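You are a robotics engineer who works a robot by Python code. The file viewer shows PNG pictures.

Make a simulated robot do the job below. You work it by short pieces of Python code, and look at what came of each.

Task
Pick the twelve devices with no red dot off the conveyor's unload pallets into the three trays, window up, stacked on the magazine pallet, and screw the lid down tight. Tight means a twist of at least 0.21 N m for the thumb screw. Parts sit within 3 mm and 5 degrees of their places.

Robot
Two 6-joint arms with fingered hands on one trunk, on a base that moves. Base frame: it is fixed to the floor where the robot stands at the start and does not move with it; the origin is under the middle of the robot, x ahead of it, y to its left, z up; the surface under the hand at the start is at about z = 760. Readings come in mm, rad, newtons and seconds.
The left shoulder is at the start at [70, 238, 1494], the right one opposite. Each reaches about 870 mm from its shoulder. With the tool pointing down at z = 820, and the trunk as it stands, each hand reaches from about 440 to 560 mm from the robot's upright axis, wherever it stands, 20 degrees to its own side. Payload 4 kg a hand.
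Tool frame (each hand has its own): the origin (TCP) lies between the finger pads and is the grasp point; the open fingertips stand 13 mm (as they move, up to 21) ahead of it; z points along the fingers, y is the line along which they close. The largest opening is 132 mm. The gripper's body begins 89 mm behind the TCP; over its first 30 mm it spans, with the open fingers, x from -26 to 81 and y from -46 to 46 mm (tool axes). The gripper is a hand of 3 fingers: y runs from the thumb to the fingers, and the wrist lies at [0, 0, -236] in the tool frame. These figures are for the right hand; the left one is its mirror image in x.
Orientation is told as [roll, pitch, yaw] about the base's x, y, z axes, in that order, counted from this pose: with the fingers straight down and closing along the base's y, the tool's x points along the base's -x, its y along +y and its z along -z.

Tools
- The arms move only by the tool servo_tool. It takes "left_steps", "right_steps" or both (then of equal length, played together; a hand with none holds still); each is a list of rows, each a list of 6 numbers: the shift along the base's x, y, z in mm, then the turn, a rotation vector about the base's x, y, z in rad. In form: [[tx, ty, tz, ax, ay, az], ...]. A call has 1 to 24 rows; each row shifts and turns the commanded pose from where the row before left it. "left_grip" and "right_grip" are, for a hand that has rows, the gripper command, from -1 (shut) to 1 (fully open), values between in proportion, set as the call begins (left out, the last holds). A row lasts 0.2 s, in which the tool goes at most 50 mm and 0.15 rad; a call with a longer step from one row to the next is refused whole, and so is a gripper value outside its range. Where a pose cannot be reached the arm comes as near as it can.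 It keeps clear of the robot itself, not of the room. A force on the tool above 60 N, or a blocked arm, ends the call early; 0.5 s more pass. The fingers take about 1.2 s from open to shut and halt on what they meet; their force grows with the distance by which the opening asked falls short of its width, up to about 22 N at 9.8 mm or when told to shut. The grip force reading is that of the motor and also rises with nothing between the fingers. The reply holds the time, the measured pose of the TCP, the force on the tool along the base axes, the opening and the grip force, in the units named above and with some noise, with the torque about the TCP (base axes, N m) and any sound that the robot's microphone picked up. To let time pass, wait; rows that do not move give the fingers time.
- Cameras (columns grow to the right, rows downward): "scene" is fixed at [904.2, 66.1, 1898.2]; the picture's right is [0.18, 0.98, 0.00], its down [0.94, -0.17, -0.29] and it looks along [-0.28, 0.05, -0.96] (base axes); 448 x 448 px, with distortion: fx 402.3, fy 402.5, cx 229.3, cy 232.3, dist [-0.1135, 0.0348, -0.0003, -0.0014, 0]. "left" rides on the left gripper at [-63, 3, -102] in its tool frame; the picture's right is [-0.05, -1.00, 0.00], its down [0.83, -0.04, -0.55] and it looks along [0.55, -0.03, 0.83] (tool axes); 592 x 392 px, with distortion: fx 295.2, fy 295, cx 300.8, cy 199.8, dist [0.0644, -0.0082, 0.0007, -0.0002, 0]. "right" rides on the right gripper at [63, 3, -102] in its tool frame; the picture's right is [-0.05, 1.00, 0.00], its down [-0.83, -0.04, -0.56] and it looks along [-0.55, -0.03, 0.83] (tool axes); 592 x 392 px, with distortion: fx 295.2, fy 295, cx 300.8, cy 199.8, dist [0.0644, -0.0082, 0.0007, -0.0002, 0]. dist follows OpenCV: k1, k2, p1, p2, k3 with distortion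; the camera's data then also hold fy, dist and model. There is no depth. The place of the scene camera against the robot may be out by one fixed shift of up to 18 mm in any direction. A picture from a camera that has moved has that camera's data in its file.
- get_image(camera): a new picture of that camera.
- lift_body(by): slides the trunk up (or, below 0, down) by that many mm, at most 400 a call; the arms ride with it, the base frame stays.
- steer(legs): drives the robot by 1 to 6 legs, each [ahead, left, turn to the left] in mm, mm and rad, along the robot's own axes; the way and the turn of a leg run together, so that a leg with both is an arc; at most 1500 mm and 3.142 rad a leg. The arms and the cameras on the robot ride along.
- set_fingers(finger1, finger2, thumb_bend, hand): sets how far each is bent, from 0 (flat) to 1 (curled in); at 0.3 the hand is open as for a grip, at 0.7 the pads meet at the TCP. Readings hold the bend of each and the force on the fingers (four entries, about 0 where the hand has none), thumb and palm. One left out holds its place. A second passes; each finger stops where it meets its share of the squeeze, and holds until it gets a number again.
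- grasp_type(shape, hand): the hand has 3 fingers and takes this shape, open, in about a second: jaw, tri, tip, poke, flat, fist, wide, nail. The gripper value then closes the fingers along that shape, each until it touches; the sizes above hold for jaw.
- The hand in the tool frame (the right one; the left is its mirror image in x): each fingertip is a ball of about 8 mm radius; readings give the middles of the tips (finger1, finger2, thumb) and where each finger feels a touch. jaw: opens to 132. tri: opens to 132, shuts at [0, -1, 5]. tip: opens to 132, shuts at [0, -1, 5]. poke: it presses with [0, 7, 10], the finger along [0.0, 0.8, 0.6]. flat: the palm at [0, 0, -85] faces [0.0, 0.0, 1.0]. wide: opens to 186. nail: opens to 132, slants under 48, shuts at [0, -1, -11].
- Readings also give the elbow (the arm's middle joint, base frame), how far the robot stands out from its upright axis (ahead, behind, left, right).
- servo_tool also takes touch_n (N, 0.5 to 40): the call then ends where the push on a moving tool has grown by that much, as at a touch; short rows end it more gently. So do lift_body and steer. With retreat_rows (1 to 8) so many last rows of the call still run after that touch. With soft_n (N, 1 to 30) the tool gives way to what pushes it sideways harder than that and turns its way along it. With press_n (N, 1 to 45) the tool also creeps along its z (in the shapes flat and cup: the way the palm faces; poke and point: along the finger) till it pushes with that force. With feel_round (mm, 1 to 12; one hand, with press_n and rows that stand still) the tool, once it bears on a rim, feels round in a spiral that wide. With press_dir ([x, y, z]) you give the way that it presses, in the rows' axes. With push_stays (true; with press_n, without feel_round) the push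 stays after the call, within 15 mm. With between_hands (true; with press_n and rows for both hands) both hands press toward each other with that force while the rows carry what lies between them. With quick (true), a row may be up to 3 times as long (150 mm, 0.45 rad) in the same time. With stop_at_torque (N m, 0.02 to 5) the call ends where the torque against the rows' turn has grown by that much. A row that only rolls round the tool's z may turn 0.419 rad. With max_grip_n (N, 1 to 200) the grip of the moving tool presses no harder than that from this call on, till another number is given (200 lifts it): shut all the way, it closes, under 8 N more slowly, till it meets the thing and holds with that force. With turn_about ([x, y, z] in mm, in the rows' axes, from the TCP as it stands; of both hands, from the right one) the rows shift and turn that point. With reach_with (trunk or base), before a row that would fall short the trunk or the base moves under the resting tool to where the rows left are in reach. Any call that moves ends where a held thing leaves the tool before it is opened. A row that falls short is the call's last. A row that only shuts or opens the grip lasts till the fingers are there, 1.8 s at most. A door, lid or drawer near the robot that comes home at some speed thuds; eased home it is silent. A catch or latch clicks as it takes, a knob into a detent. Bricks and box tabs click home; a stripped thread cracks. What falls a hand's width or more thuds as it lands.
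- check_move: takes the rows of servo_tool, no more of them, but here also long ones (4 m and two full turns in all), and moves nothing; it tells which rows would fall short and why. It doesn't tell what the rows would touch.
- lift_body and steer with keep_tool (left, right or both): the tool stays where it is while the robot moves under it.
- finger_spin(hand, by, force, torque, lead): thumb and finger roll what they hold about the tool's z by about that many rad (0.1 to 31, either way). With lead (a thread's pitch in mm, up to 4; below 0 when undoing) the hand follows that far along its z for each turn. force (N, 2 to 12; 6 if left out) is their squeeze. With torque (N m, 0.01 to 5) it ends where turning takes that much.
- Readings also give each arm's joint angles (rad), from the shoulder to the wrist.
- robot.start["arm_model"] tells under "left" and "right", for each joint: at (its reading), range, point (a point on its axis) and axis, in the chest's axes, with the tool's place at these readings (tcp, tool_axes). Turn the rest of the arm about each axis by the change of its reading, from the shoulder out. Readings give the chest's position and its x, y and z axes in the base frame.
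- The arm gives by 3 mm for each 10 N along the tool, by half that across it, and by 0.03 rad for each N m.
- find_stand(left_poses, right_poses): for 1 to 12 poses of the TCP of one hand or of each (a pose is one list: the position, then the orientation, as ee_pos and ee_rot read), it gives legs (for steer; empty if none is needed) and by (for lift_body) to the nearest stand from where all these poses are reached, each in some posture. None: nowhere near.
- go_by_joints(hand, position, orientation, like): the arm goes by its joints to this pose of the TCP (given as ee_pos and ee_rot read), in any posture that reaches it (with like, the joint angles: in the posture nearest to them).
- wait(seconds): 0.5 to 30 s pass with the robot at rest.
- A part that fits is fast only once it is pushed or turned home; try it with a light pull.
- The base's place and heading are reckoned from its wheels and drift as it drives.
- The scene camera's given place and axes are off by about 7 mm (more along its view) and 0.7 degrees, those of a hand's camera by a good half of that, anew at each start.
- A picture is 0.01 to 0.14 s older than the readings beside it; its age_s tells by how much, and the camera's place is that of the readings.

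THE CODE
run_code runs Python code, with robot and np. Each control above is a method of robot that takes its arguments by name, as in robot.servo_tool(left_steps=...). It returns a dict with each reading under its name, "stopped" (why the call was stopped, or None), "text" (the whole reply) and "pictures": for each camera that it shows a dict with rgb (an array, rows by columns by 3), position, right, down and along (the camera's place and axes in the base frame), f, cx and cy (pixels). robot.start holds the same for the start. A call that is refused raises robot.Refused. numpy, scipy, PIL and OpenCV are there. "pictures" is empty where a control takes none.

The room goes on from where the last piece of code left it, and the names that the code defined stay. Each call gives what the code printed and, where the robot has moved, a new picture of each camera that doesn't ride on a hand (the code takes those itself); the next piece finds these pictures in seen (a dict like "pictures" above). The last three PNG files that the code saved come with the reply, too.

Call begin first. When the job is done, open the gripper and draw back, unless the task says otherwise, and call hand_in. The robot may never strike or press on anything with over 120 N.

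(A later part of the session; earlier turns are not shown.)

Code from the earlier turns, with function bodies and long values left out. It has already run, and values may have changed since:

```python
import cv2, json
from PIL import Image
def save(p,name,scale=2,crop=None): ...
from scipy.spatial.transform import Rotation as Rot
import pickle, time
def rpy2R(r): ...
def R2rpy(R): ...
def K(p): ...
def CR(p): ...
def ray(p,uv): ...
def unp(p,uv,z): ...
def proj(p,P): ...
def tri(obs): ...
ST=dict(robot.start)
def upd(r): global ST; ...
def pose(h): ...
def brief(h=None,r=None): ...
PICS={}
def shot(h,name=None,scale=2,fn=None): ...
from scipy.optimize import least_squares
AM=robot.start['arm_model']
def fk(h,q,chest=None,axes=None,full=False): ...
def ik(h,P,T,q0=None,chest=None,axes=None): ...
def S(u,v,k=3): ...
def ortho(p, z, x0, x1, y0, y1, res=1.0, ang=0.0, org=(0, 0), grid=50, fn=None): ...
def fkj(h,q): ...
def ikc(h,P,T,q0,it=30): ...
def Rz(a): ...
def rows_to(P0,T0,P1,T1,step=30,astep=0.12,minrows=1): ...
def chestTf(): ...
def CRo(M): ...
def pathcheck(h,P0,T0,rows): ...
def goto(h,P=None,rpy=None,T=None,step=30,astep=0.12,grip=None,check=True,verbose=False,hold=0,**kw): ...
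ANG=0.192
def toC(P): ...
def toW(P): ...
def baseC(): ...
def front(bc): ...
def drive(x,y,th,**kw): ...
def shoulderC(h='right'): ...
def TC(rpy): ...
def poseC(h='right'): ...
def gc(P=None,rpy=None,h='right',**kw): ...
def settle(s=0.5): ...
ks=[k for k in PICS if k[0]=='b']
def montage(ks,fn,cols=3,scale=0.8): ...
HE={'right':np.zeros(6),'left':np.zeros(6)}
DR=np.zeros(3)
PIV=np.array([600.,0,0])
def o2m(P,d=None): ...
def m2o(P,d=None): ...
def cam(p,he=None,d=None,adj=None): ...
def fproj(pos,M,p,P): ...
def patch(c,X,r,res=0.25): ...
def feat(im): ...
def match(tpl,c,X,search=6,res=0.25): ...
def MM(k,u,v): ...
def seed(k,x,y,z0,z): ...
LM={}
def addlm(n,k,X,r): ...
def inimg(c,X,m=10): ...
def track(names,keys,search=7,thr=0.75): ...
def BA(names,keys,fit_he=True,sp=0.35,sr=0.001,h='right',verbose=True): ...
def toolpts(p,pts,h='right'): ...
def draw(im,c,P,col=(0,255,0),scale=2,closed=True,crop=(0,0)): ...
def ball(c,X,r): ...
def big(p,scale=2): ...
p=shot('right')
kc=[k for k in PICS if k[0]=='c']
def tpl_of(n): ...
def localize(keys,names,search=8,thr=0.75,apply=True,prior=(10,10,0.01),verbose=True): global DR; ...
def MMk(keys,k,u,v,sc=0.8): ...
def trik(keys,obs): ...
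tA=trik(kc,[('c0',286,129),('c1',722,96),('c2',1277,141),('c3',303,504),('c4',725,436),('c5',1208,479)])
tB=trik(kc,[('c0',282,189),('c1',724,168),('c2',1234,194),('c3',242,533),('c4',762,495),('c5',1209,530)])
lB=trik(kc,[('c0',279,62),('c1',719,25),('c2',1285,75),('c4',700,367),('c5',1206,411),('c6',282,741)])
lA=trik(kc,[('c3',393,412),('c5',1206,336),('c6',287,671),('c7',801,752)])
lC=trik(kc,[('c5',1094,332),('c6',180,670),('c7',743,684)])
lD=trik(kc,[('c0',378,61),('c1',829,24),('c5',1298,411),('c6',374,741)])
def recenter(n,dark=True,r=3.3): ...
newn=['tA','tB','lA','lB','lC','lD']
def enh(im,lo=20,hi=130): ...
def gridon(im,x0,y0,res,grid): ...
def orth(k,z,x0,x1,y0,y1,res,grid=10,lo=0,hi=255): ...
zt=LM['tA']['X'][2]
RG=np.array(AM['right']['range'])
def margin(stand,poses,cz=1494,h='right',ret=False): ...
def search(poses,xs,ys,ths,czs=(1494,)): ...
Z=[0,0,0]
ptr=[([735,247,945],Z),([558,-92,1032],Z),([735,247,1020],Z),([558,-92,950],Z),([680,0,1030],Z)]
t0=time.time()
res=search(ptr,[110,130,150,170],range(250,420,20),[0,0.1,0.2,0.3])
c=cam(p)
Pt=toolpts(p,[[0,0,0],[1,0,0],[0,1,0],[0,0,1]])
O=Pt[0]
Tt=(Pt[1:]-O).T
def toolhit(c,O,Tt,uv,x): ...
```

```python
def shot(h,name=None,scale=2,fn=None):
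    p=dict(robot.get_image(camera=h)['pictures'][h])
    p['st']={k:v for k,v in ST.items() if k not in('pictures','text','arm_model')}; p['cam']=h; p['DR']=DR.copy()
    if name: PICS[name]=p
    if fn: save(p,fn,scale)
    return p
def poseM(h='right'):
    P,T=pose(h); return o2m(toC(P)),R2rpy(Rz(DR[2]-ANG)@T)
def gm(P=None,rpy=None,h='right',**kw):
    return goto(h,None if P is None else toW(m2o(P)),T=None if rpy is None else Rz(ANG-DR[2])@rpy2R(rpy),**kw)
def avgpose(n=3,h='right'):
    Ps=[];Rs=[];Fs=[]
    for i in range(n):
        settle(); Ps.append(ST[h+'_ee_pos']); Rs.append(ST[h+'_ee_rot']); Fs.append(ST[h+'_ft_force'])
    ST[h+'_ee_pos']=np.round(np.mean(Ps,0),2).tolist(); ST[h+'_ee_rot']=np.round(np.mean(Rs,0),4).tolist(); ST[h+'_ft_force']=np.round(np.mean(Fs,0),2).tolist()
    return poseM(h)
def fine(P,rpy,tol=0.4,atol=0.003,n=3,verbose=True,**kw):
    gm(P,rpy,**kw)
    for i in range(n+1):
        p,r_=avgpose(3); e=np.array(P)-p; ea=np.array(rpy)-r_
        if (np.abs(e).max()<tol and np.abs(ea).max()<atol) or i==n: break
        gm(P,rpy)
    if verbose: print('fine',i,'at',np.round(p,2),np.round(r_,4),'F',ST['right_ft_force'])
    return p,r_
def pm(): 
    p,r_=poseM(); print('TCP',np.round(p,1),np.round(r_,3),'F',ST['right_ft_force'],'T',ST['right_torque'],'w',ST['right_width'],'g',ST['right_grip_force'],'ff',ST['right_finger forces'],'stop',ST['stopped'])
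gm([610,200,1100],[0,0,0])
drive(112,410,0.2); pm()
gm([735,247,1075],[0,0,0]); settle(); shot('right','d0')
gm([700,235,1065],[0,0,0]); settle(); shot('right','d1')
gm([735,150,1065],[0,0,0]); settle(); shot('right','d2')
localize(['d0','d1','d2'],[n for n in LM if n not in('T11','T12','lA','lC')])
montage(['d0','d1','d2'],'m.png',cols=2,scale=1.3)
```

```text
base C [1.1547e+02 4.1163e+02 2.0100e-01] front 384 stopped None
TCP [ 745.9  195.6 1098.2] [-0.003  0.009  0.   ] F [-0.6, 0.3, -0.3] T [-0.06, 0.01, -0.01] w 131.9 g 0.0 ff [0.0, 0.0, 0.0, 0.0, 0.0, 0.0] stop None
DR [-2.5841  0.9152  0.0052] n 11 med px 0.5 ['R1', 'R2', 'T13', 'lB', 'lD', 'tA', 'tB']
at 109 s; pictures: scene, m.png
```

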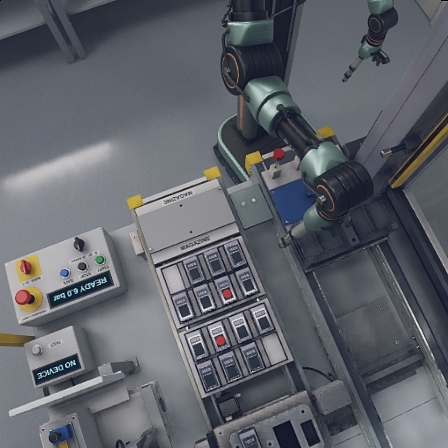

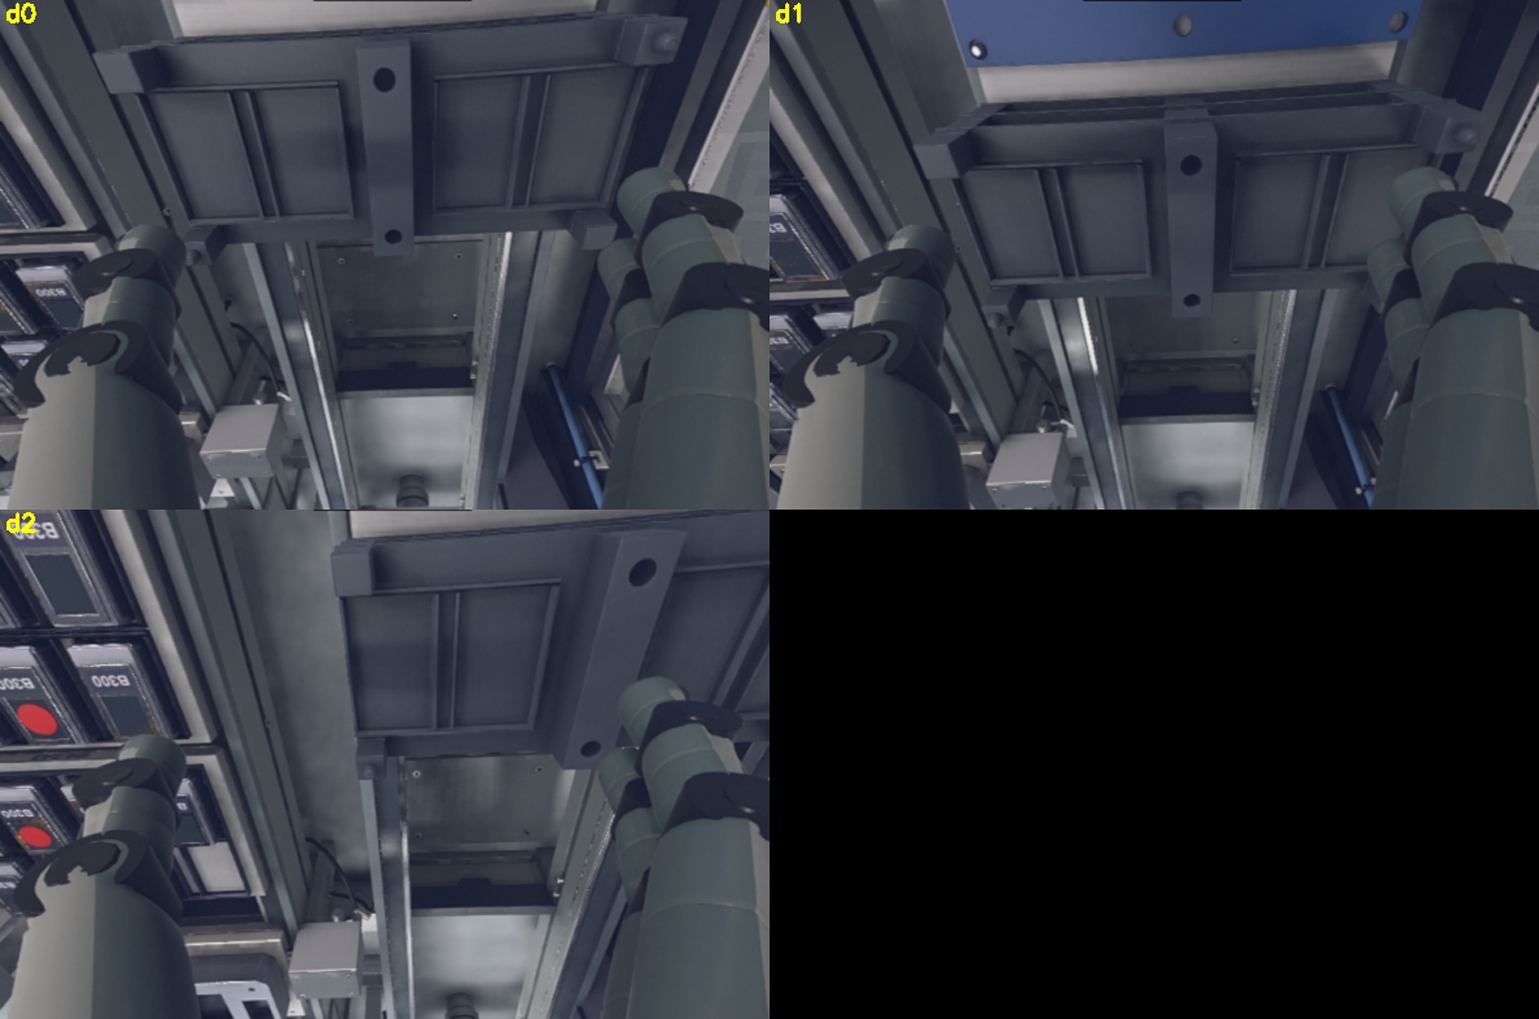

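```python
gm([680,0,1050],Z); gm([600,-92,1045],Z); settle(); shot('right','d3')
gm([558,-92,1040],Z); settle(); shot('right','d4')
gm([540,-92,1000],Z); settle(); shot('right','d5')
gm([520,-20,1000],Z); settle(); shot('right','d6')
gm([590,-170,1000],Z); settle(); shot('right','d7'); brief('right')
GOOD=[n for n in LM if n not in('T11','T12','lA','lC')]
kd=['d%d'%i for i in range(8)]
for k in kd[3:]: localize([k],GOOD,apply=False,prior=(10,10,.004))
localize(kd,GOOD)
montage(['d4','d5','d6','d7'],'m.png',cols=2,scale=1.3)
def crop(k,X,r=22,scale=8,lo=0,hi=255):
    c=cam(k); u,v=proj(c,X); M=np.array([[1/scale,0,u-r],[0,1/scale,v-r]])
    return enh(cv2.warpAffine(PICS[k]['rgb'],M,(int(2*r*scale),)*2,flags=cv2.INTER_CUBIC|cv2.WARP_INVERSE_MAP),lo,hi)
def overlay(k,X,polys,r=22,scale=8,lo=0,hi=255):
    im=crop(k,X,r,scale,lo,hi); c=cam(k); u,v=proj(c,X)
    for P in polys:
        uv=(proj(c,P).reshape(-1,2)-[u-r,v-r])*scale; cv2.polylines(im,[np.round(uv*16).astype(np.int32)],True,(0,255,0),1,cv2.LINE_AA,4)
    return im
def circ(X,r): t=np.linspace(0,2*np.pi,30); return np.array(X)+r*np.c_[np.cos(t),np.sin(t),0*t]
p1=np.array([557.7+43.5,-92-107.5,932.2]); p2=np.array([557.7-43.5,-92+107.5,932.2])
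Image.fromarray(np.vstack([np.hstack([overlay(k,p1,[circ(p1,3),circ(p1+[0,0,8],1.5)]) for k in ['d7','d5','b1','b6']]),np.hstack([overlay(k,p2,[circ(p2,3),circ(p2+[0,0,8],1.5)]) for k in ['d6','d5','b11','b9']])])).save('o.png')
```

```text
>> right hand out of reach, approached as far as the arm can: row 2 (row 2: the arm can't take that pose from this posture; short by 4.0 mm and 0.0 rad)
right pos [615.7, -53.9, 1000.4] rot [-0.002, 0.001, 0.184] F [0.2, -0.6, -0.9] T [0.02, -0.03, -0.02] w 131.9 g 0.1 q [-0.066, 1.063, 0.0, 1.115, 1.131, -1.293, -1.772]
  t 119.6 stopped None base [34.6, 426.1, 0.393] chest [35.7, 422.8, 1492.7]
DR [1.1204e+00 3.5438e+00 1.8000e-03] n 12 med px 0.08 ['GA', 'H2', 'M', 'NE', 'R1', 'R2', 'T02', 'T03', 'T10', 'T13', 'W1', 'W2']
DR [0.728  2.7775 0.0031] n 11 med px 0.08 ['GA', 'H1', 'H2', 'M', 'NE', 'R2', 'T03', 'T10', 'T13', 'W1', 'W2']
DR [0.1285 1.8894 0.0028] n 15 med px 0.13 ['GA', 'H1', 'H2', 'M', 'NE', 'R1', 'T01', 'T02', 'T03', 'T10', 'T13', 'W2', 'nE', 'nG', 'nM']
DR [-0.0326  2.5821  0.0032] n 13 med px 0.15 ['GA', 'H1', 'H2', 'M', 'NE', 'R1', 'T01', 'T13', 'W1', 'W2', 'nE', 'nG', 'nM']
DR [1.5551e+00 4.6338e+00 1.5000e-03] n 7 med px 0.09 ['GA', 'H2', 'M', 'R1', 'T01', 'T02', 'T10']
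DR [-0.1552  2.4688  0.008 ] n 68 med px 0.76 ['GA', 'H1', 'H2', 'M', 'NE', 'R1', 'R2', 'T01', 'T02', 'T03', 'T10', 'T13', 'W1', 'W2', 'lB', 'lD', 'nE', 'nG', 'nM', 'tA', 'tB']
at 120 s; pictures: scene, m.png, o.png
```

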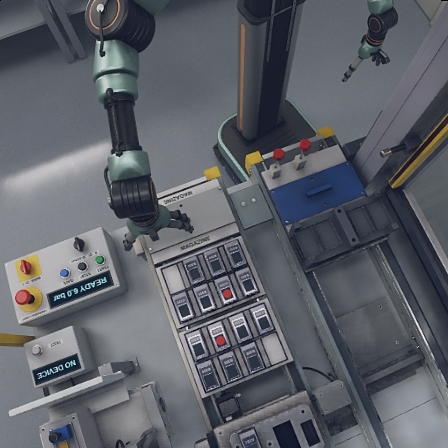

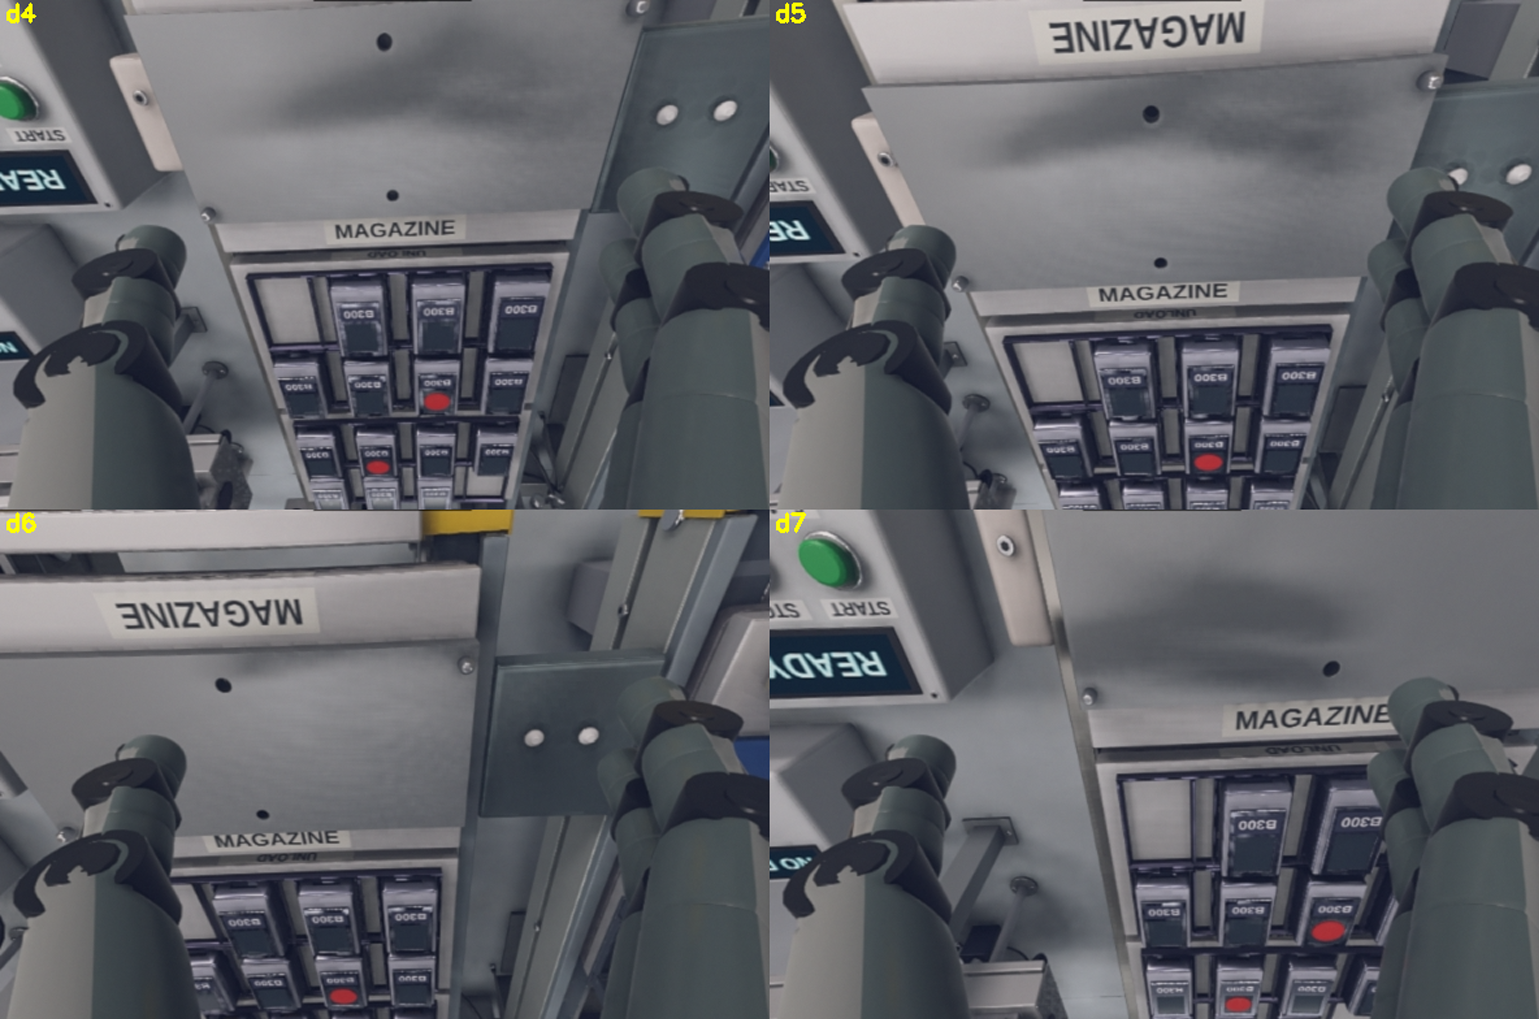

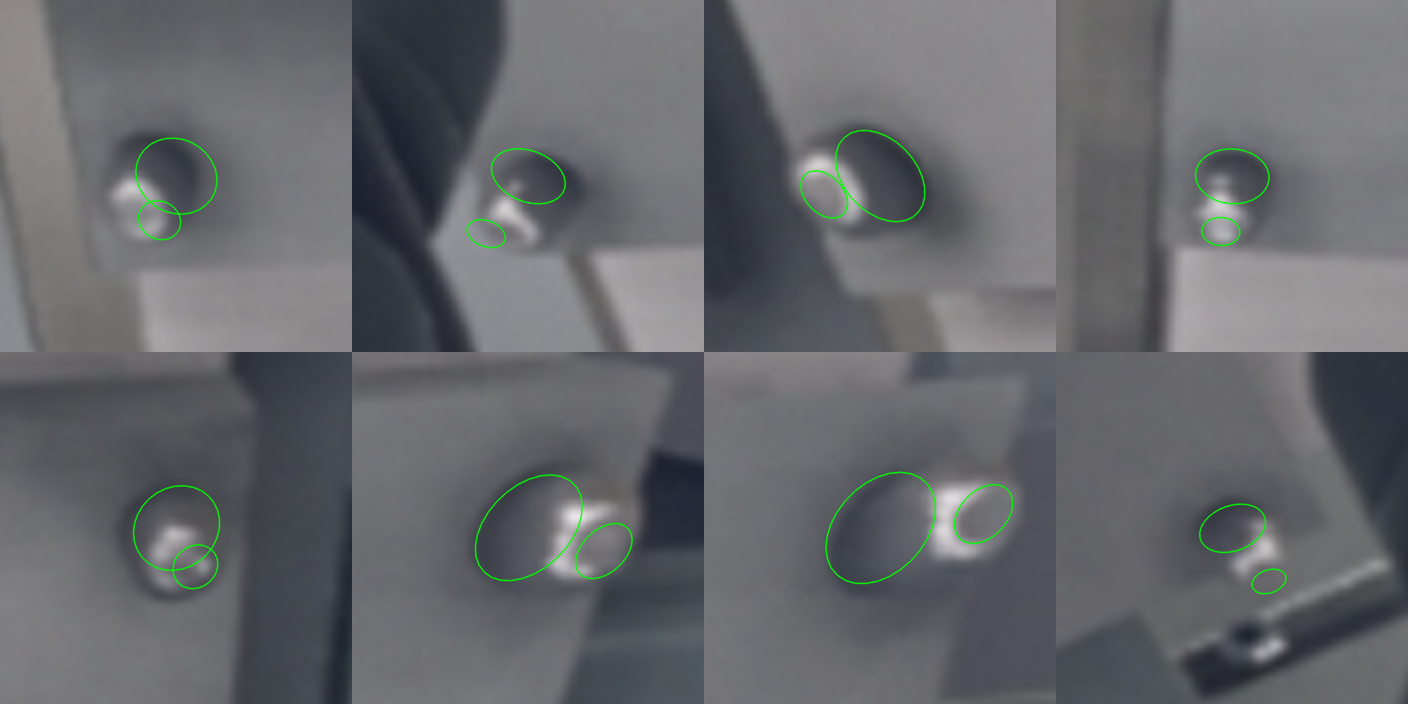

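```python
def _dz(d): return d[3] if len(d)>3 else 0.
def o2m(P,d=None):
    d=DR if d is None else d; return (np.array(P,float)-PIV)@Rz(d[2]).T+PIV+np.array([d[0],d[1],_dz(d)])
def m2o(P,d=None):
    d=DR if d is None else d; return (np.array(P,float)-PIV-np.array([d[0],d[1],_dz(d)]))@Rz(d[2])+PIV
DR=np.r_[DR,0.]
# nominal camera mount in the tool frame (mean over pictures)
ts=[];Rs=[]
for k in ks+kc+kd:
    p=PICS[k]; P=np.array(p['st']['right_ee_pos']); T=rpy2R(p['st']['right_ee_rot']); ts.append(T.T@(p['position']-P)); Rs.append(T.T@CR(p))
CT=np.mean(ts,0); CRm=CRo(np.mean(Rs,0)); print(CT,np.std(ts,0))
CTt=CT+CRm@HE['right'][:3]; CRt=CRm@cv2.Rodrigues(HE['right'][3:])[0]
def tcp_of(c):
    M=np.stack([c['right'],c['down'],c['along']],1); T=M@CRt.T; return c['position']-T@CTt,T
TPL={}
def tpl(n):
    if n not in TPL: TPL[n]=tpl_of(n)
    return TPL[n]
def pnp(k,obs,sp=(6,6,1.5),sr=(.003,.003,.006),spx=0.3):
    p=PICS[k]; X=np.array([o[0] for o in obs]); U=np.array([o[1] for o in obs])
    c0=cam(k,adj=np.zeros(6)); M0=np.stack([c0['right'],c0['down'],c0['along']],1)
    def f(x): return np.r_[((fproj(c0['position']+x[:3],cv2.Rodrigues(x[3:])[0]@M0,p,X)-U)/spx).ravel(),x/np.r_[sp,sr]]
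    s=least_squares(f,np.zeros(6),loss='soft_l1',x_scale=[1,1,1,.003,.003,.003])
    s=least_squares(f,s.x,loss='cauchy',f_scale=1.5,x_scale=[1,1,1,.003,.003,.003])
    e=np.linalg.norm(s.fun[:-6].reshape(-1,2),axis=1)*spx
    return s.x,e
def loc6(k,names,search=7,thr=0.72,verbose=True,setdr=True,**kw):
    global DR
    p=PICS[k]; p.pop('adj',None)
    for it in range(2):
        c=cam(k); obs=[]
        for n in names:
            if not inimg(c,LM[n]['X']): continue
            X,s=match(tpl(n),c,LM[n]['X'],search if it==0 else 2.5)
            if X is not None and s>thr: obs.append((LM[n]['X'],proj(c,X),n))
        if len(obs)<2: raise RuntimeError('too few landmarks')
        p['adj'],e=pnp(k,obs,**kw)
    Pt,Tt=tcp_of(cam(k)); p['tcp']=(Pt,Tt)
    if setdr:
        Po,To=tcp_of(cam(k,d=np.zeros(4),adj=np.zeros(6)))
        Po=(Po+toC(pose('right')[0])*3)/4 if np.linalg.norm(Po-toC(pose('right')[0]))<2 else Po
        th=Rot.from_matrix(Tt@To.T).as_rotvec()[2]; t=Pt-o2m(Po,np.array([0,0,th,0])); DR=np.array([t[0],t[1],th,t[2]])
    if verbose: print(k,'TCP',np.round(Pt,2),np.round(R2rpy(Tt),4),'DR',np.round(DR,4),'n',int((e<0.8).sum()),'/',len(obs),'med',np.round(np.median(e),2),[o[2] for o,x in zip(obs,e) if x<0.8] if verbose>1 else '')
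    return Pt,Tt
MC=(LM['H1']['X']+LM['H2']['X'])/2; print('MC',MC)
c=cam('b4'); 
gm([558,-92,1000],Z); gm([MC[0],MC[1],968],Z); avgpose(); shot('right','e0',fn='e0.png'); loc6('e0',GOOD,verbose=2); DRmag=DR.copy()
gm([558,-92,1035],Z); gm([680,0,1040],Z); gm([730,247,1040],Z); avgpose(); shot('right','e1')
DR=np.array([-2.58,0.92,0.0052,0]); PICS['e1']['DR']=DR.copy(); loc6('e1',GOOD,verbose=2)
save(enh(PICS['e1']['rgb'],15,140),'e1.png',2.5)
```

```text
[  62.85809767    4.09152803 -102.00199508] [0.94913121 0.82869205 0.67407292]
MC [557.72685436 -91.97589331 932.2054119 ]
e0 TCP [558.1  -91.79 969.14] [ 0.0008  0.0013 -0.0048] DR [2.580e-01 3.762e+00 3.000e-03 4.965e-01] n 9 / 9 med 0.07 ['H1', 'H2', 'M', 'GA', 'NE', 'T02', 'T03', 'T10', 'T13']
  >> right hand out of reach, approached as far as the arm can: row 3 (row 3: the arm can't take that pose from this posture; short by 5.0 mm and 0.0 rad)
e1 TCP [ 725.03  245.83 1038.06] [0.0004 0.0052 0.0003] DR [-2.5191  0.0866  0.0059  0.0422] n 2 / 2 med 0.01 ['tA', 'tB']
at 131 s; pictures: scene, e0.png, e1.png
```

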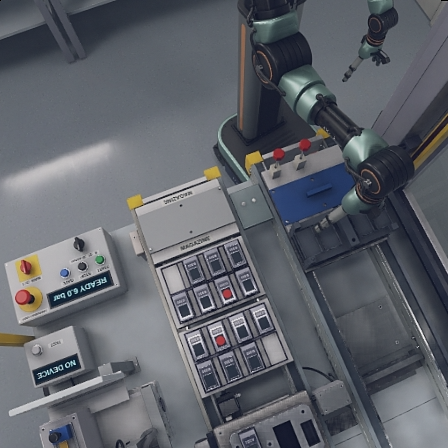

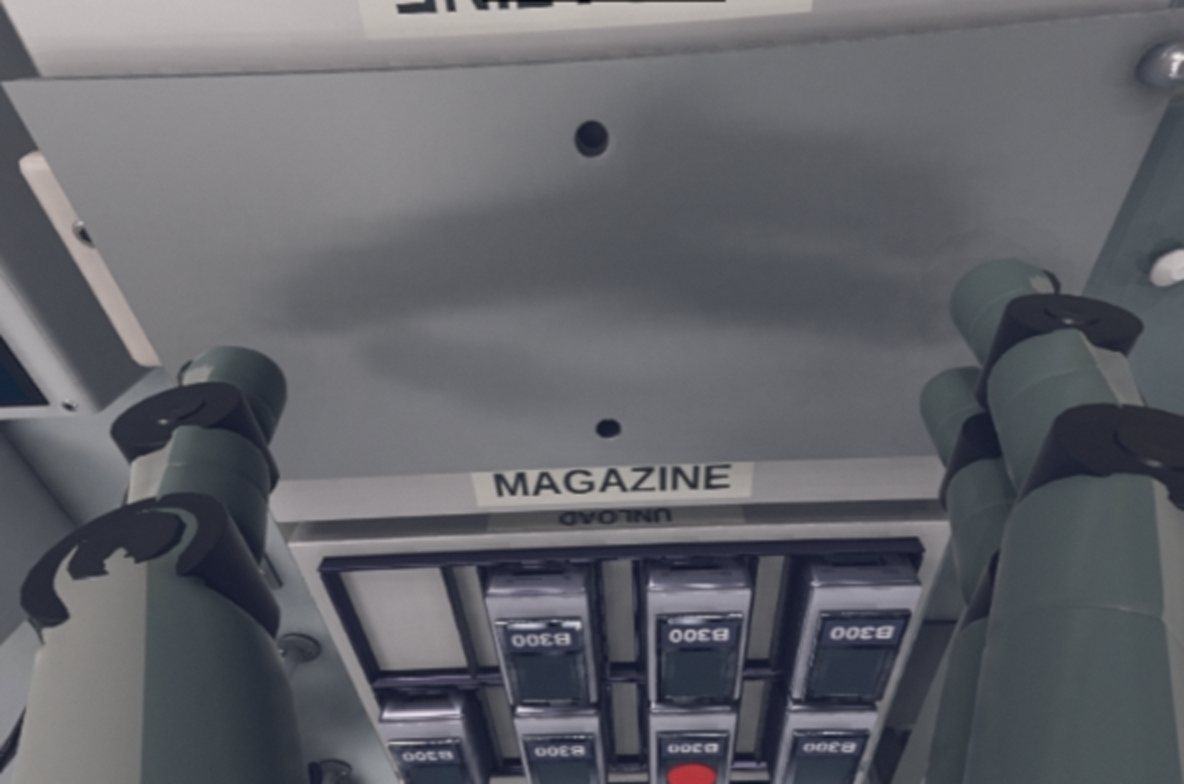

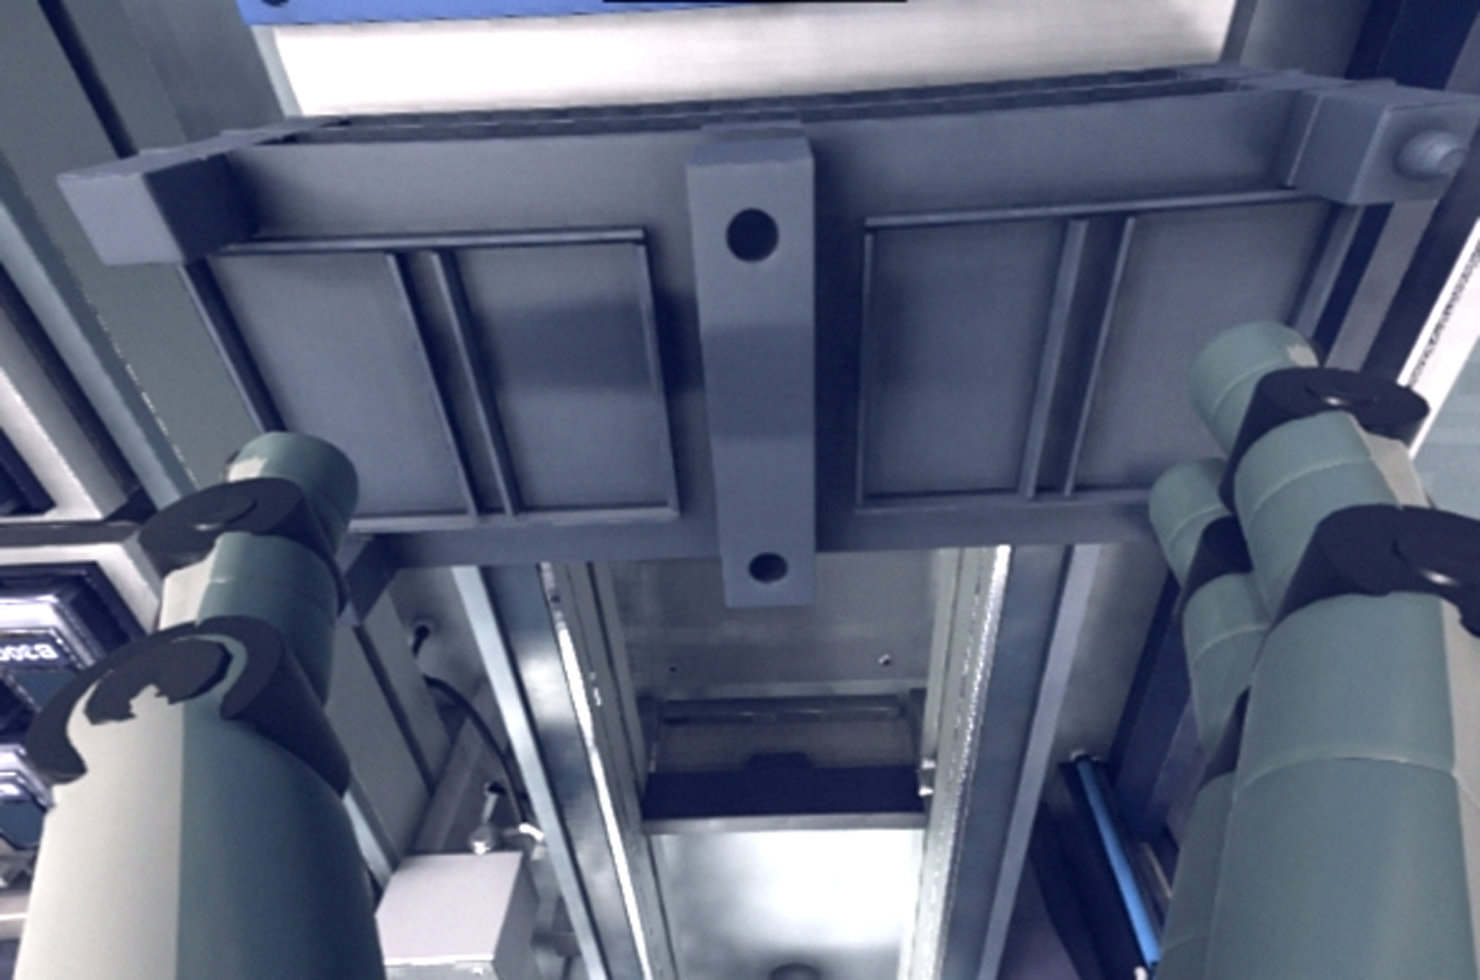

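```python
def G(w): return float(w/66-1)
def extra(r):
    out=[ln for ln in r['text'].split('\n') if not any(ln.startswith(s) for s in ['time_s','left_','right_','trunk travel','robot x','stands out','chest ','left joints allow','right joints allow'])]
    for ln in out: print('  >>',ln)
    return out
def goto(h,P=None,rpy=None,T=None,step=22,astep=0.1,grip=None,check=True,verbose=False,hold=0,**kw):
    P0,T0=pose(h); P1=P0 if P is None else np.array(P,float); T1=T if T is not None else (T0 if rpy is None else rpy2R(rpy))
    for att in range(3):
        P0,T0=pose(h); rows=rows_to(P0,T0,P1,T1,step if att==0 else min(step,10),astep)
        if check:
            w,q=pathcheck(h,P0,T0,rows)
            if w>3: raise RuntimeError('path unreachable %.1f q=%s'%(w,np.round(q,2)))
        rows=rows+[[0]*6]*hold; short=False
        for i in range(0,len(rows),24):
            a={h+'_steps':rows[i:i+24]}
            if grip is not None: a[h+'_grip']=grip
            r=upd(robot.servo_tool(**a,**kw)); ex=extra(r); short=any('out of reach' in e for e in ex)
            if r['stopped'] or short: break
        if r['stopped'] and 'touch_n' not in kw and not short: raise RuntimeError('stopped: %s'%r['stopped'])
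        if not short: break
    else: raise RuntimeError('fell short')
    if verbose: brief(h)
    return r
def grip(w=None,g=None,**kw):
    r=upd(robot.servo_tool(right_steps=[[0]*6],right_grip=G(w) if g is None else g,**kw)); extra(r); return r
TCEN=(LM['tA']['X']+LM['tB']['X'])/2; print(TCEN)
grip(42)
fine([TCEN[0],TCEN[1],1022],Z); shot('right','e2'); loc6('e2',['tA','tB'],verbose=2,sr=(.002,.002,.003))
fine([TCEN[0],TCEN[1],1016],Z)
gm([TCEN[0],TCEN[1],996.5],Z,step=5,touch_n=4); avgpose(); pm()
shot('right','e3'); save(enh(PICS['e3']['rgb'],15,160),'e3.png',2)
```

```text
[735.09207216 246.9615123  998.69003095]
fine 3 at [ 735.4   246.63 1021.94] [ 0.004   0.002  -0.0011] F [-0.0, -0.2, 0.17]
e2 TCP [ 735.63  247.53 1021.69] [ 0.0022  0.0011 -0.0003] DR [-2.0741  0.8293  0.0069 -0.0634] n 2 / 2 med 0.06 ['tA', 'tB']
fine 3 at [ 735.85  247.19 1014.54] [-0.001  -0.003  -0.0001] F [-0.63, -0.2, -0.2]
TCP [ 733.7  247.4 1000. ] [-0.001 -0.003 -0.   ] F [0.1, -0.03, 0.03] T [0.0, 0.02, 0.04] w 42.0 g 0.0 ff [0.1, 0.0, 0.0, 0.1, 0.1, 0.0] stop None
at 153 s; pictures: scene, e3.png
```

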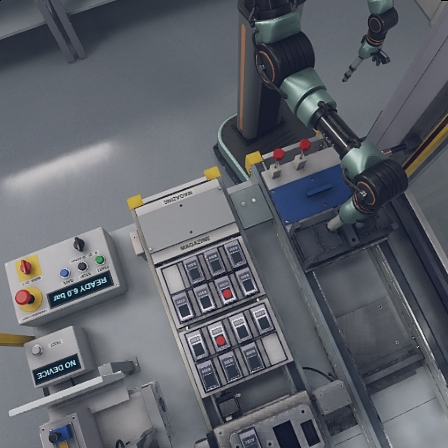

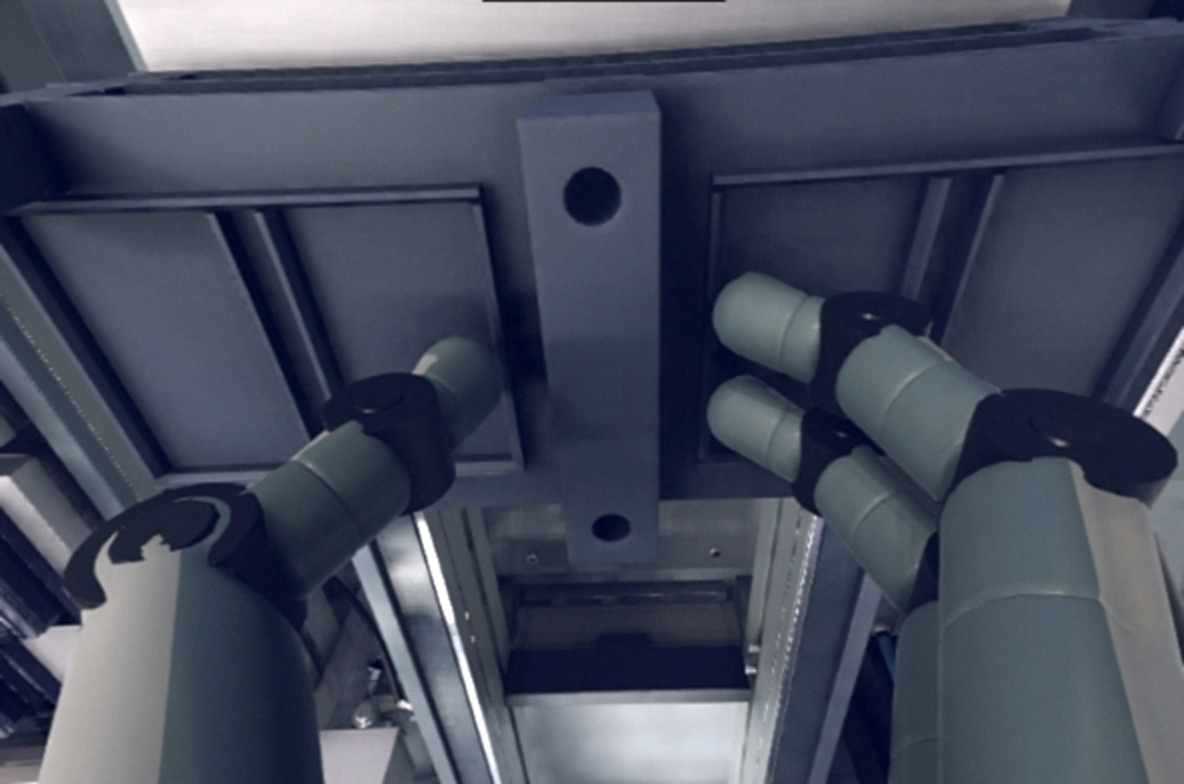

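```python
gm([728,247,1035],Z)
def step(d,rv=(0,0,0),n=1,**kw):
    dw=Rz(ANG-DR[2])@np.array(d,float)/n; rw=Rz(ANG-DR[2])@np.array(rv,float)/n
    r=upd(robot.servo_tool(right_steps=[list(map(float,np.r_[dw,rw]))]*n,**kw)); extra(r); return r
p0,r0_=avgpose(3); print(np.round(p0,2))
for ax in [2,0,1]:
    cum=0; out=[]; p0,r0_=avgpose(2)
    for s_ in [-1]*5+[1]*10+[-1]*5:
        d=np.zeros(3); d[ax]=s_; step(d); cum+=s_; p_,r_=avgpose(2); out.append((cum,np.round(p_-p0,1).tolist(),np.round((r_-r0_)*1000).astype(int).tolist()))
    print('axis',ax)
    for o in out: print('  ',o)
```

```text
[ 730.63  246.48 1035.24]
axis 2
   (-1, [-1.6, 0.3, -3.3], [0, 0, 0])
   (-2, [-3.0, 1.5, -4.9], [0, 0, 0])
   (-3, [-2.1, -0.5, -5.0], [0, 0, 0])
   (-4, [-0.9, 0.7, -8.1], [0, 0, 0])
   (-5, [-1.1, 0.3, -8.2], [0, 0, 0])
   (-4, [-1.1, 0.3, -8.2], [0, 0, 0])
   (-3, [-2.1, 0.7, -5.3], [0, 0, 0])
   (-2, [-2.0, 2.2, -5.6], [0, 0, 0])
   (-1, [-1.3, 1.2, -3.6], [0, 0, 0])
   (0, [-0.8, 0.4, -1.5], [0, 0, 0])
   (1, [-0.8, 0.5, -1.6], [0, 0, 0])
   (2, [-0.9, -0.4, -0.6], [0, 0, 0])
   (3, [-1.7, 0.5, 0.7], [0, 0, 0])
   (4, [-1.8, 0.5, 0.6], [0, 0, 0])
   (5, [0.2, 1.4, 2.3], [0, 0, 0])
   (4, [-1.4, 1.2, 1.7], [0, 0, 0])
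   (3, [-1.4, 1.2, 1.7], [0, 0, 0])
   (2, [-2.0, 0.7, 1.0], [0, 0, 0])
   (1, [-1.0, 0.2, -0.3], [0, 0, 0])
   (0, [-1.7, 0.9, -1.2], [0, 0, 0])
axis 0
   (-1, [0.2, 1.1, -1.0], [0, 0, 0])
   (-2, [-3.1, 0.6, -1.8], [0, 0, 0])
   (-3, [-2.9, 0.4, -1.4], [0, 0, 0])
   (-4, [-4.5, -0.2, -2.0], [0, 0, 0])
   (-5, [-5.3, -0.5, -0.8], [0, 0, 0])
   (-4, [-3.5, 0.0, -0.7], [0, 0, 0])
   (-3, [-3.8, -0.2, -2.3], [0, 0, 0])
   (-2, [-2.3, 0.5, -2.8], [0, 0, 0])
   (-1, [-0.0, -0.6, -1.6], [0, 0, 0])
   (0, [-0.9, -1.5, -1.2], [0, 0, 0])
   (1, [1.8, -0.2, -2.2], [0, 0, 0])
   (2, [1.9, -0.3, -2.2], [0, 0, 0])
   (3, [3.9, -0.0, -1.0], [0, 0, 0])
   (4, [5.3, 0.7, -0.6], [0, 0, 0])
   (5, [5.9, -0.3, -2.2], [0, 0, 0])
   (4, [4.2, -0.1, -2.0], [0, 0, 0])
   (3, [2.9, 0.2, -1.8], [0, 0, 0])
   (2, [0.7, -0.3, -0.5], [0, 0, 0])
   (1, [-0.2, 0.2, -1.0], [0, 0, 0])
   (0, [-0.8, -0.4, -0.8], [0, 0, 0])
axis 1
   (-1, [0.4, -2.2, -2.1], [0, 0, 0])
   (-2, [1.2, -2.2, -0.8], [0, 0, 0])
   (-3, [-0.3, -3.5, -1.4], [0, 0, 0])
   (-4, [1.1, -3.9, -2.1], [0, 0, 0])
   (-5, [-0.1, -6.7, -2.2], [0, 0, 0])
   (-4, [0.1, -4.8, -1.1], [0, 0, 0])
   (-3, [-0.9, -4.2, -1.6], [0, 0, 0])
   (-2, [0.4, -3.7, -0.7], [0, 0, 0])
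   (-1, [1.0, -0.9, 0.0], [0, 0, 0])
   (0, [0.9, -0.7, -0.2], [0, 0, 0])
   (1, [2.3, 0.4, -0.6], [0, 0, 0])
   (2, [1.0, 1.7, 0.9], [0, 0, 0])
   (3, [1.2, 3.6, -0.6], [0, 0, 0])
   (4, [1.2, 3.4, -0.2], [0, 0, 0])
   (5, [1.9, 3.9, 0.2], [0, 0, 0])
   (4, [3.1, 4.5, -1.0], [0, 0, 0])
   (3, [1.3, 3.2, -0.2], [0, 0, 0])
   (2, [1.7, 2.5, -0.1], [0, 0, 0])
   (1, [0.6, 2.3, -0.3], [0, 0, 0])
   (0, [0.9, 0.6, -0.5], [0, 0, 0])
at 247 s; pictures: scene
```

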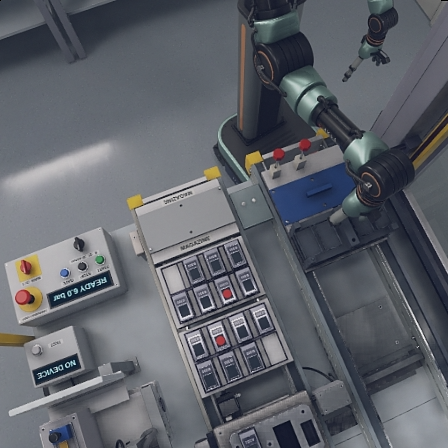

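```python
def campose():
    p=shot('right'); return tcp_of(cam(p)),p
(Pa,Ta),p=campose(); pr0=poseM()[0]; PICS['tmp']=p; Pv0,_=loc6('tmp',['tA','tB'],verbose=False,setdr=False,sr=(.0005,.0005,.001),sp=(6,6,6))
cum=np.zeros(3)
for d in [(0,0,-1)]*3+[(0,0,1)]*3+[(.5,0,0)]*3+[(-.5,0,0)]*3+[(0,.5,0)]*3+[(0,-.5,0)]*3:
    step(d); cum+=d; settle(); (Pb,Tb),p=campose(); PICS['tmp']=p; Pv,_=loc6('tmp',['tA','tB'],verbose=False,setdr=False,sr=(.0005,.0005,.001),sp=(6,6,6))
    print(cum,'read',np.round(poseM()[0]-pr0,1),'cam',np.round(Pb-Pa,2),'vis',np.round(Pv-Pv0,2))
```

```text
[ 0.  0. -1.] read [0.1 0.  0. ] cam [-0.    0.01 -0.  ] vis [-0.01  0.03  0.04]
[ 0.  0. -2.] read [ 0.1 -1.6 -2. ] cam [-1.13 -0.44 -0.36] vis [-0.18 -0.43 -1.16]
[ 0.  0. -3.] read [-0.1  0.1 -2.7] cam [ 0.65  0.34 -2.14] vis [-0.    0.11 -2.31]
[ 0.  0. -2.] read [-0.1  0.1 -2.8] cam [ 0.55  0.36 -2.14] vis [-0.03  0.16 -2.35]
[ 0.  0. -1.] read [-1.4  0.4 -1. ] cam [ 0.11 -0.15 -1.35] vis [-0.24 -0.24 -0.13]
[0. 0. 0.] read [-1.1  0.5  0.5] cam [-1.   -0.31  0.09] vis [-0.47 -0.7   0.75]
[0.5 0.  0. ] read [-0.5  0.1 -0.9] cam [ 0.74 -0.02 -0.47] vis [-0.25 -0.21 -0.28]
[1. 0. 0.] read [ 0.3 -1.4 -0.2] cam [ 1.85 -0.46  0.34] vis [ 1.12 -0.87 -0.36]
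[1.5 0.  0. ] read [ 0.5 -1.  -0.4] cam [2.03 0.   0.23] vis [ 1.32 -0.38 -0.4 ]
[1. 0. 0.] read [ 0.4 -0.8 -0.4] cam [ 1.87 -1.25  1.04] vis [ 1.29 -0.28 -0.55]
[0.5 0.  0. ] read [ 0.4  0.2 -0.5] cam [ 1.23  0.12 -0.2 ] vis [ 0.42  0.55 -0.58]
[0. 0. 0.] read [ 0.1 -0.2 -0.5] cam [ 0.97 -0.23 -0.19] vis [ 0.23  0.25 -0.58]
[0.  0.5 0. ] read [ 0.2 -0.8 -0.5] cam [ 0.56 -1.13 -0.76] vis [ 0.02 -0.22 -0.76]
[0. 1. 0.] read [-1.   1.3 -0.2] cam [-0.26  0.81  0.96] vis [-0.17  0.77  0.06]
[0.  1.5 0. ] read [-1.3  1.7 -0. ] cam [ 0.24  1.34 -0.06] vis [0.04 1.31 0.19]
[0. 1. 0.] read [-1.4  1.7 -0.2] cam [ 0.23  1.34 -0.06] vis [0.   1.3  0.17]
[0.  0.5 0. ] read [0.1 0.5 0.2] cam [ 0.23 -0.45  1.25] vis [0.2  0.46 0.59]
[0. 0. 0.] read [-0.2  0.2  0.2] cam [ 0.05 -0.81  1.15] vis [-0.03  0.1   0.57]
at 265 s; pictures: scene
```

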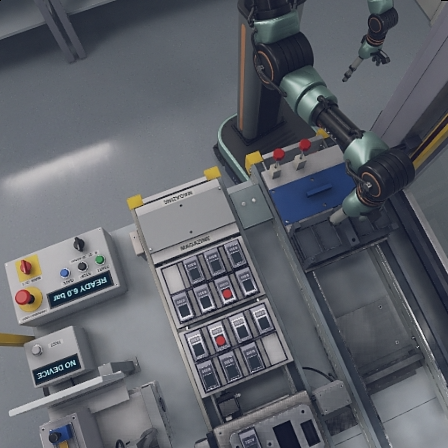

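```python
CM={}
def rpose(h): return np.array(ST[h+'_ee_pos'],float), rpy2R(ST[h+'_ee_rot'])
def resync(h='right'):
    P,T=rpose(h)
    if h=='right':
        p=robot.get_image(camera=h)['pictures'][h]; Tc=CR(p)@CRm.T; P=(P+np.array(p['position'])-Tc@CT)/2
    CM[h]=(P,T)
def pose(h):
    if h not in CM: resync(h)
    return CM[h][0].copy(),CM[h][1].copy()
def servo(h,rows,grip=None,**kw):
    P,T=pose(h); a={h+'_steps':[list(map(float,x)) for x in rows]}
    if grip is not None: a[h+'_grip']=float(grip)
    r=upd(robot.servo_tool(**a,**kw)); ex=extra(r); r['short']=any('out of reach' in e for e in ex)
    for x in rows: P=P+np.array(x[:3]); T=Rot.from_rotvec(x[3:]).as_matrix()@T
    CM[h]=(P,T); Pr,Tr=rpose(h)
    if r['stopped'] or r['short'] or any(k in kw for k in('press_n','soft_n')): CM.pop(h)
    elif np.linalg.norm(Pr-P)>4.5+0.3*np.linalg.norm(ST[h+'_ft_force']): print('  resync',np.round(Pr-P,1)); CM.pop(h)
    return r
def goto(h,P=None,rpy=None,T=None,step=22,astep=0.1,grip=None,check=True,verbose=False,hold=0,**kw):
    P0,T0=pose(h); P1=P0 if P is None else np.array(P,float); T1=T if T is not None else (T0 if rpy is None else rpy2R(rpy))
    for att in range(3):
        P0,T0=pose(h); rows=rows_to(P0,T0,P1,T1,step if att==0 else min(step,10),astep)
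        if check:
            w,q=pathcheck(h,P0,T0,rows)
            if w>3: raise RuntimeError('path unreachable %.1f q=%s'%(w,np.round(q,2)))
        rows=rows+[[0]*6]*hold
        for i in range(0,len(rows),24):
            r=servo(h,rows[i:i+24],grip,**kw)
            if r['stopped'] or r['short']: break
        if r['stopped'] and 'touch_n' not in kw and not r['short']: raise RuntimeError('stopped: %s'%r['stopped'])
        if not r['short']: break
    else: raise RuntimeError('fell short')
    if verbose: brief(h)
    return r
def step(d,rv=(0,0,0),n=1,grip=None,hold=0,**kw):
    dw=Rz(ANG-DR[2])@np.array(d,float)/n; rw=Rz(ANG-DR[2])@np.array(rv,float)/n
    return servo('right',[np.r_[dw,rw]]*n+[np.zeros(6)]*hold,grip,**kw)
def grip(w=None,g=None,**kw): return servo('right',[[0]*6],G(w) if g is None else g,**kw)
_drive=drive
def drive(*a,**k):
    r=_drive(*a,**k); CM.clear(); return r
def lift(by,**k):
    r=upd(robot.lift_body(by=float(by),**k)); extra(r); CM.clear(); return r
def setDR(Pt,Tt,gain=1.0):
    global DR
    Pc,Tc=pose('right'); Po=toC(Pc); To=Rz(-ANG)@Tc
    th=Rot.from_matrix(Tt@To.T).as_rotvec()[2]; th=DR[2]+gain*(th-DR[2])
    cur=o2m(Po); goal=cur+gain*(Pt-cur); t=goal-o2m(Po,np.array([0,0,th,0])); DR=np.array([t[0],t[1],th,t[2]])
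NSH=[0]
def look(names,gain=1.0,verbose=True,fn=None,name=None,**kw):
    settle(); NSH[0]+=1; k=name or 'v%d'%NSH[0]; p=shot('right',k,fn=fn)
    Pt,Tt=loc6(k,names,setdr=False,verbose=False,**kw); cur=poseM()[0]; setDR(Pt,Tt,gain)
    if verbose: print(k,'seen TCP',np.round(Pt,2),np.round(R2rpy(Tt),4),'off',np.round(Pt-cur,2),'n',LAST['n'],'med',LAST['med'],'DR',np.round(DR,3))
    return k
LAST={}
_pnp=pnp
def pnp(k,obs,**kw):
    x,e=_pnp(k,obs,**kw); LAST.update(n='%d/%d'%((e<0.8).sum(),len(e)),med=round(float(np.median(e)),2),names=[o[2] for o,x_ in zip(obs,e) if x_<0.8]); return x,e
def pm():
    P,T=rpose('right'); print('read',np.round(o2m(toC(P)),1),np.round(R2rpy(Rz(DR[2]-ANG)@T),3),'F',ST['right_ft_force'],'T',ST['right_torque'],'w',ST['right_width'],'g',ST['right_grip_force'],'ff',ST['right_finger forces'],'stop',ST['stopped'])
tk=dict(sr=(.002,.002,.003))
gm([TCEN[0],TCEN[1],1022],Z); look(['tA','tB'],**tk)
gm([TCEN[0],TCEN[1],1012],Z); look(['tA','tB'],gain=.5,**tk)
gm([TCEN[0],TCEN[1],996.5],Z,step=5,touch_n=4); k=look(['tA','tB'],gain=.33,**tk); pm()
```

```text
v1 seen TCP [ 734.98  247.83 1020.9 ] [-0.0009 -0.0004  0.0001] off [-0.11  0.87 -1.1 ] n 2/2 med 0.01 DR [-2.163  1.686  0.007 -1.167]
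v2 seen TCP [ 735.32  246.71 1011.81] [-0.001   0.0013 -0.0007] off [ 0.23 -0.26 -0.19] n 2/2 med 0.01 DR [-2.135  1.606  0.007 -1.261]
v3 seen TCP [735.36 246.16 997.16] [-0.0025 -0.001  -0.0001] off [ 0.27 -0.8   0.66] n 2/2 med 0.03 DR [-2.052  1.345  0.007 -1.042]
read [736.2 247.2 996.1] [-0.001  0.001 -0.   ] F [0.0, 0.9, -0.9] T [0.0, -0.02, -0.01] w 42.0 g 0.1 ff [0.0, 0.1, 0.1, 0.0, 0.1, 0.1] stop None
at 269 s; pictures: scene
```

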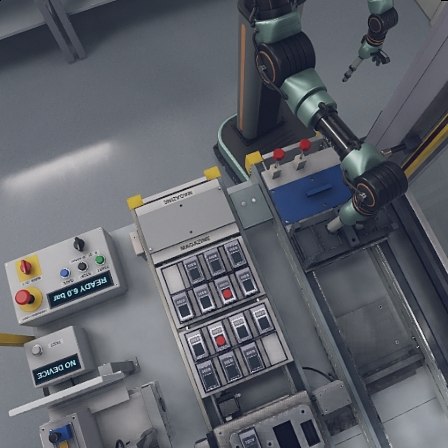

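```python
grip(26); pm(); grip(g=-1); settle(); pm(); shot('right','e4')
step([0,0,6],n=3); settle(1); pm()
step([0,0,14],n=3); settle(1); pm(); shot('right','e5')
save(np.vstack([enh(PICS[k]['rgb'],15,160) for k in ['e4','e5']]),'e.png',1.6)
```

```text
read [736.2 247.2 996.1] [-0.001  0.001 -0.   ] F [-0.4, -0.4, -0.5] T [-0.04, 0.0, -0.01] w 26.0 g 0.1 ff [0.0, 0.0, 0.0, 0.0, 0.1, 0.0] stop None
read [736.1 247.  995.6] [-0.001  0.001 -0.   ] F [-0.4, 0.3, -0.7] T [0.01, 0.03, 0.01] w 17.6 g 22.0 ff [10.7, 10.5, 0.1, 0.1, 21.1, 0.0] stop None
read [ 736.3  248.9 1001.9] [-0.001  0.001 -0.   ] F [-0.6, -0.4, -1.3] T [-0.03, 0.0, -0.01] w 17.6 g 21.3 ff [10.6, 10.6, 0.0, 0.0, 21.0, 0.0] stop None
read [ 735.6  246.  1017.6] [-0.001  0.001 -0.   ] F [0.5, 0.8, -1.3] T [0.02, 0.0, 0.01] w 17.6 g 22.3 ff [10.6, 10.6, 0.0, 0.1, 21.1, 0.0] stop None
at 275 s; pictures: scene, e.png
```

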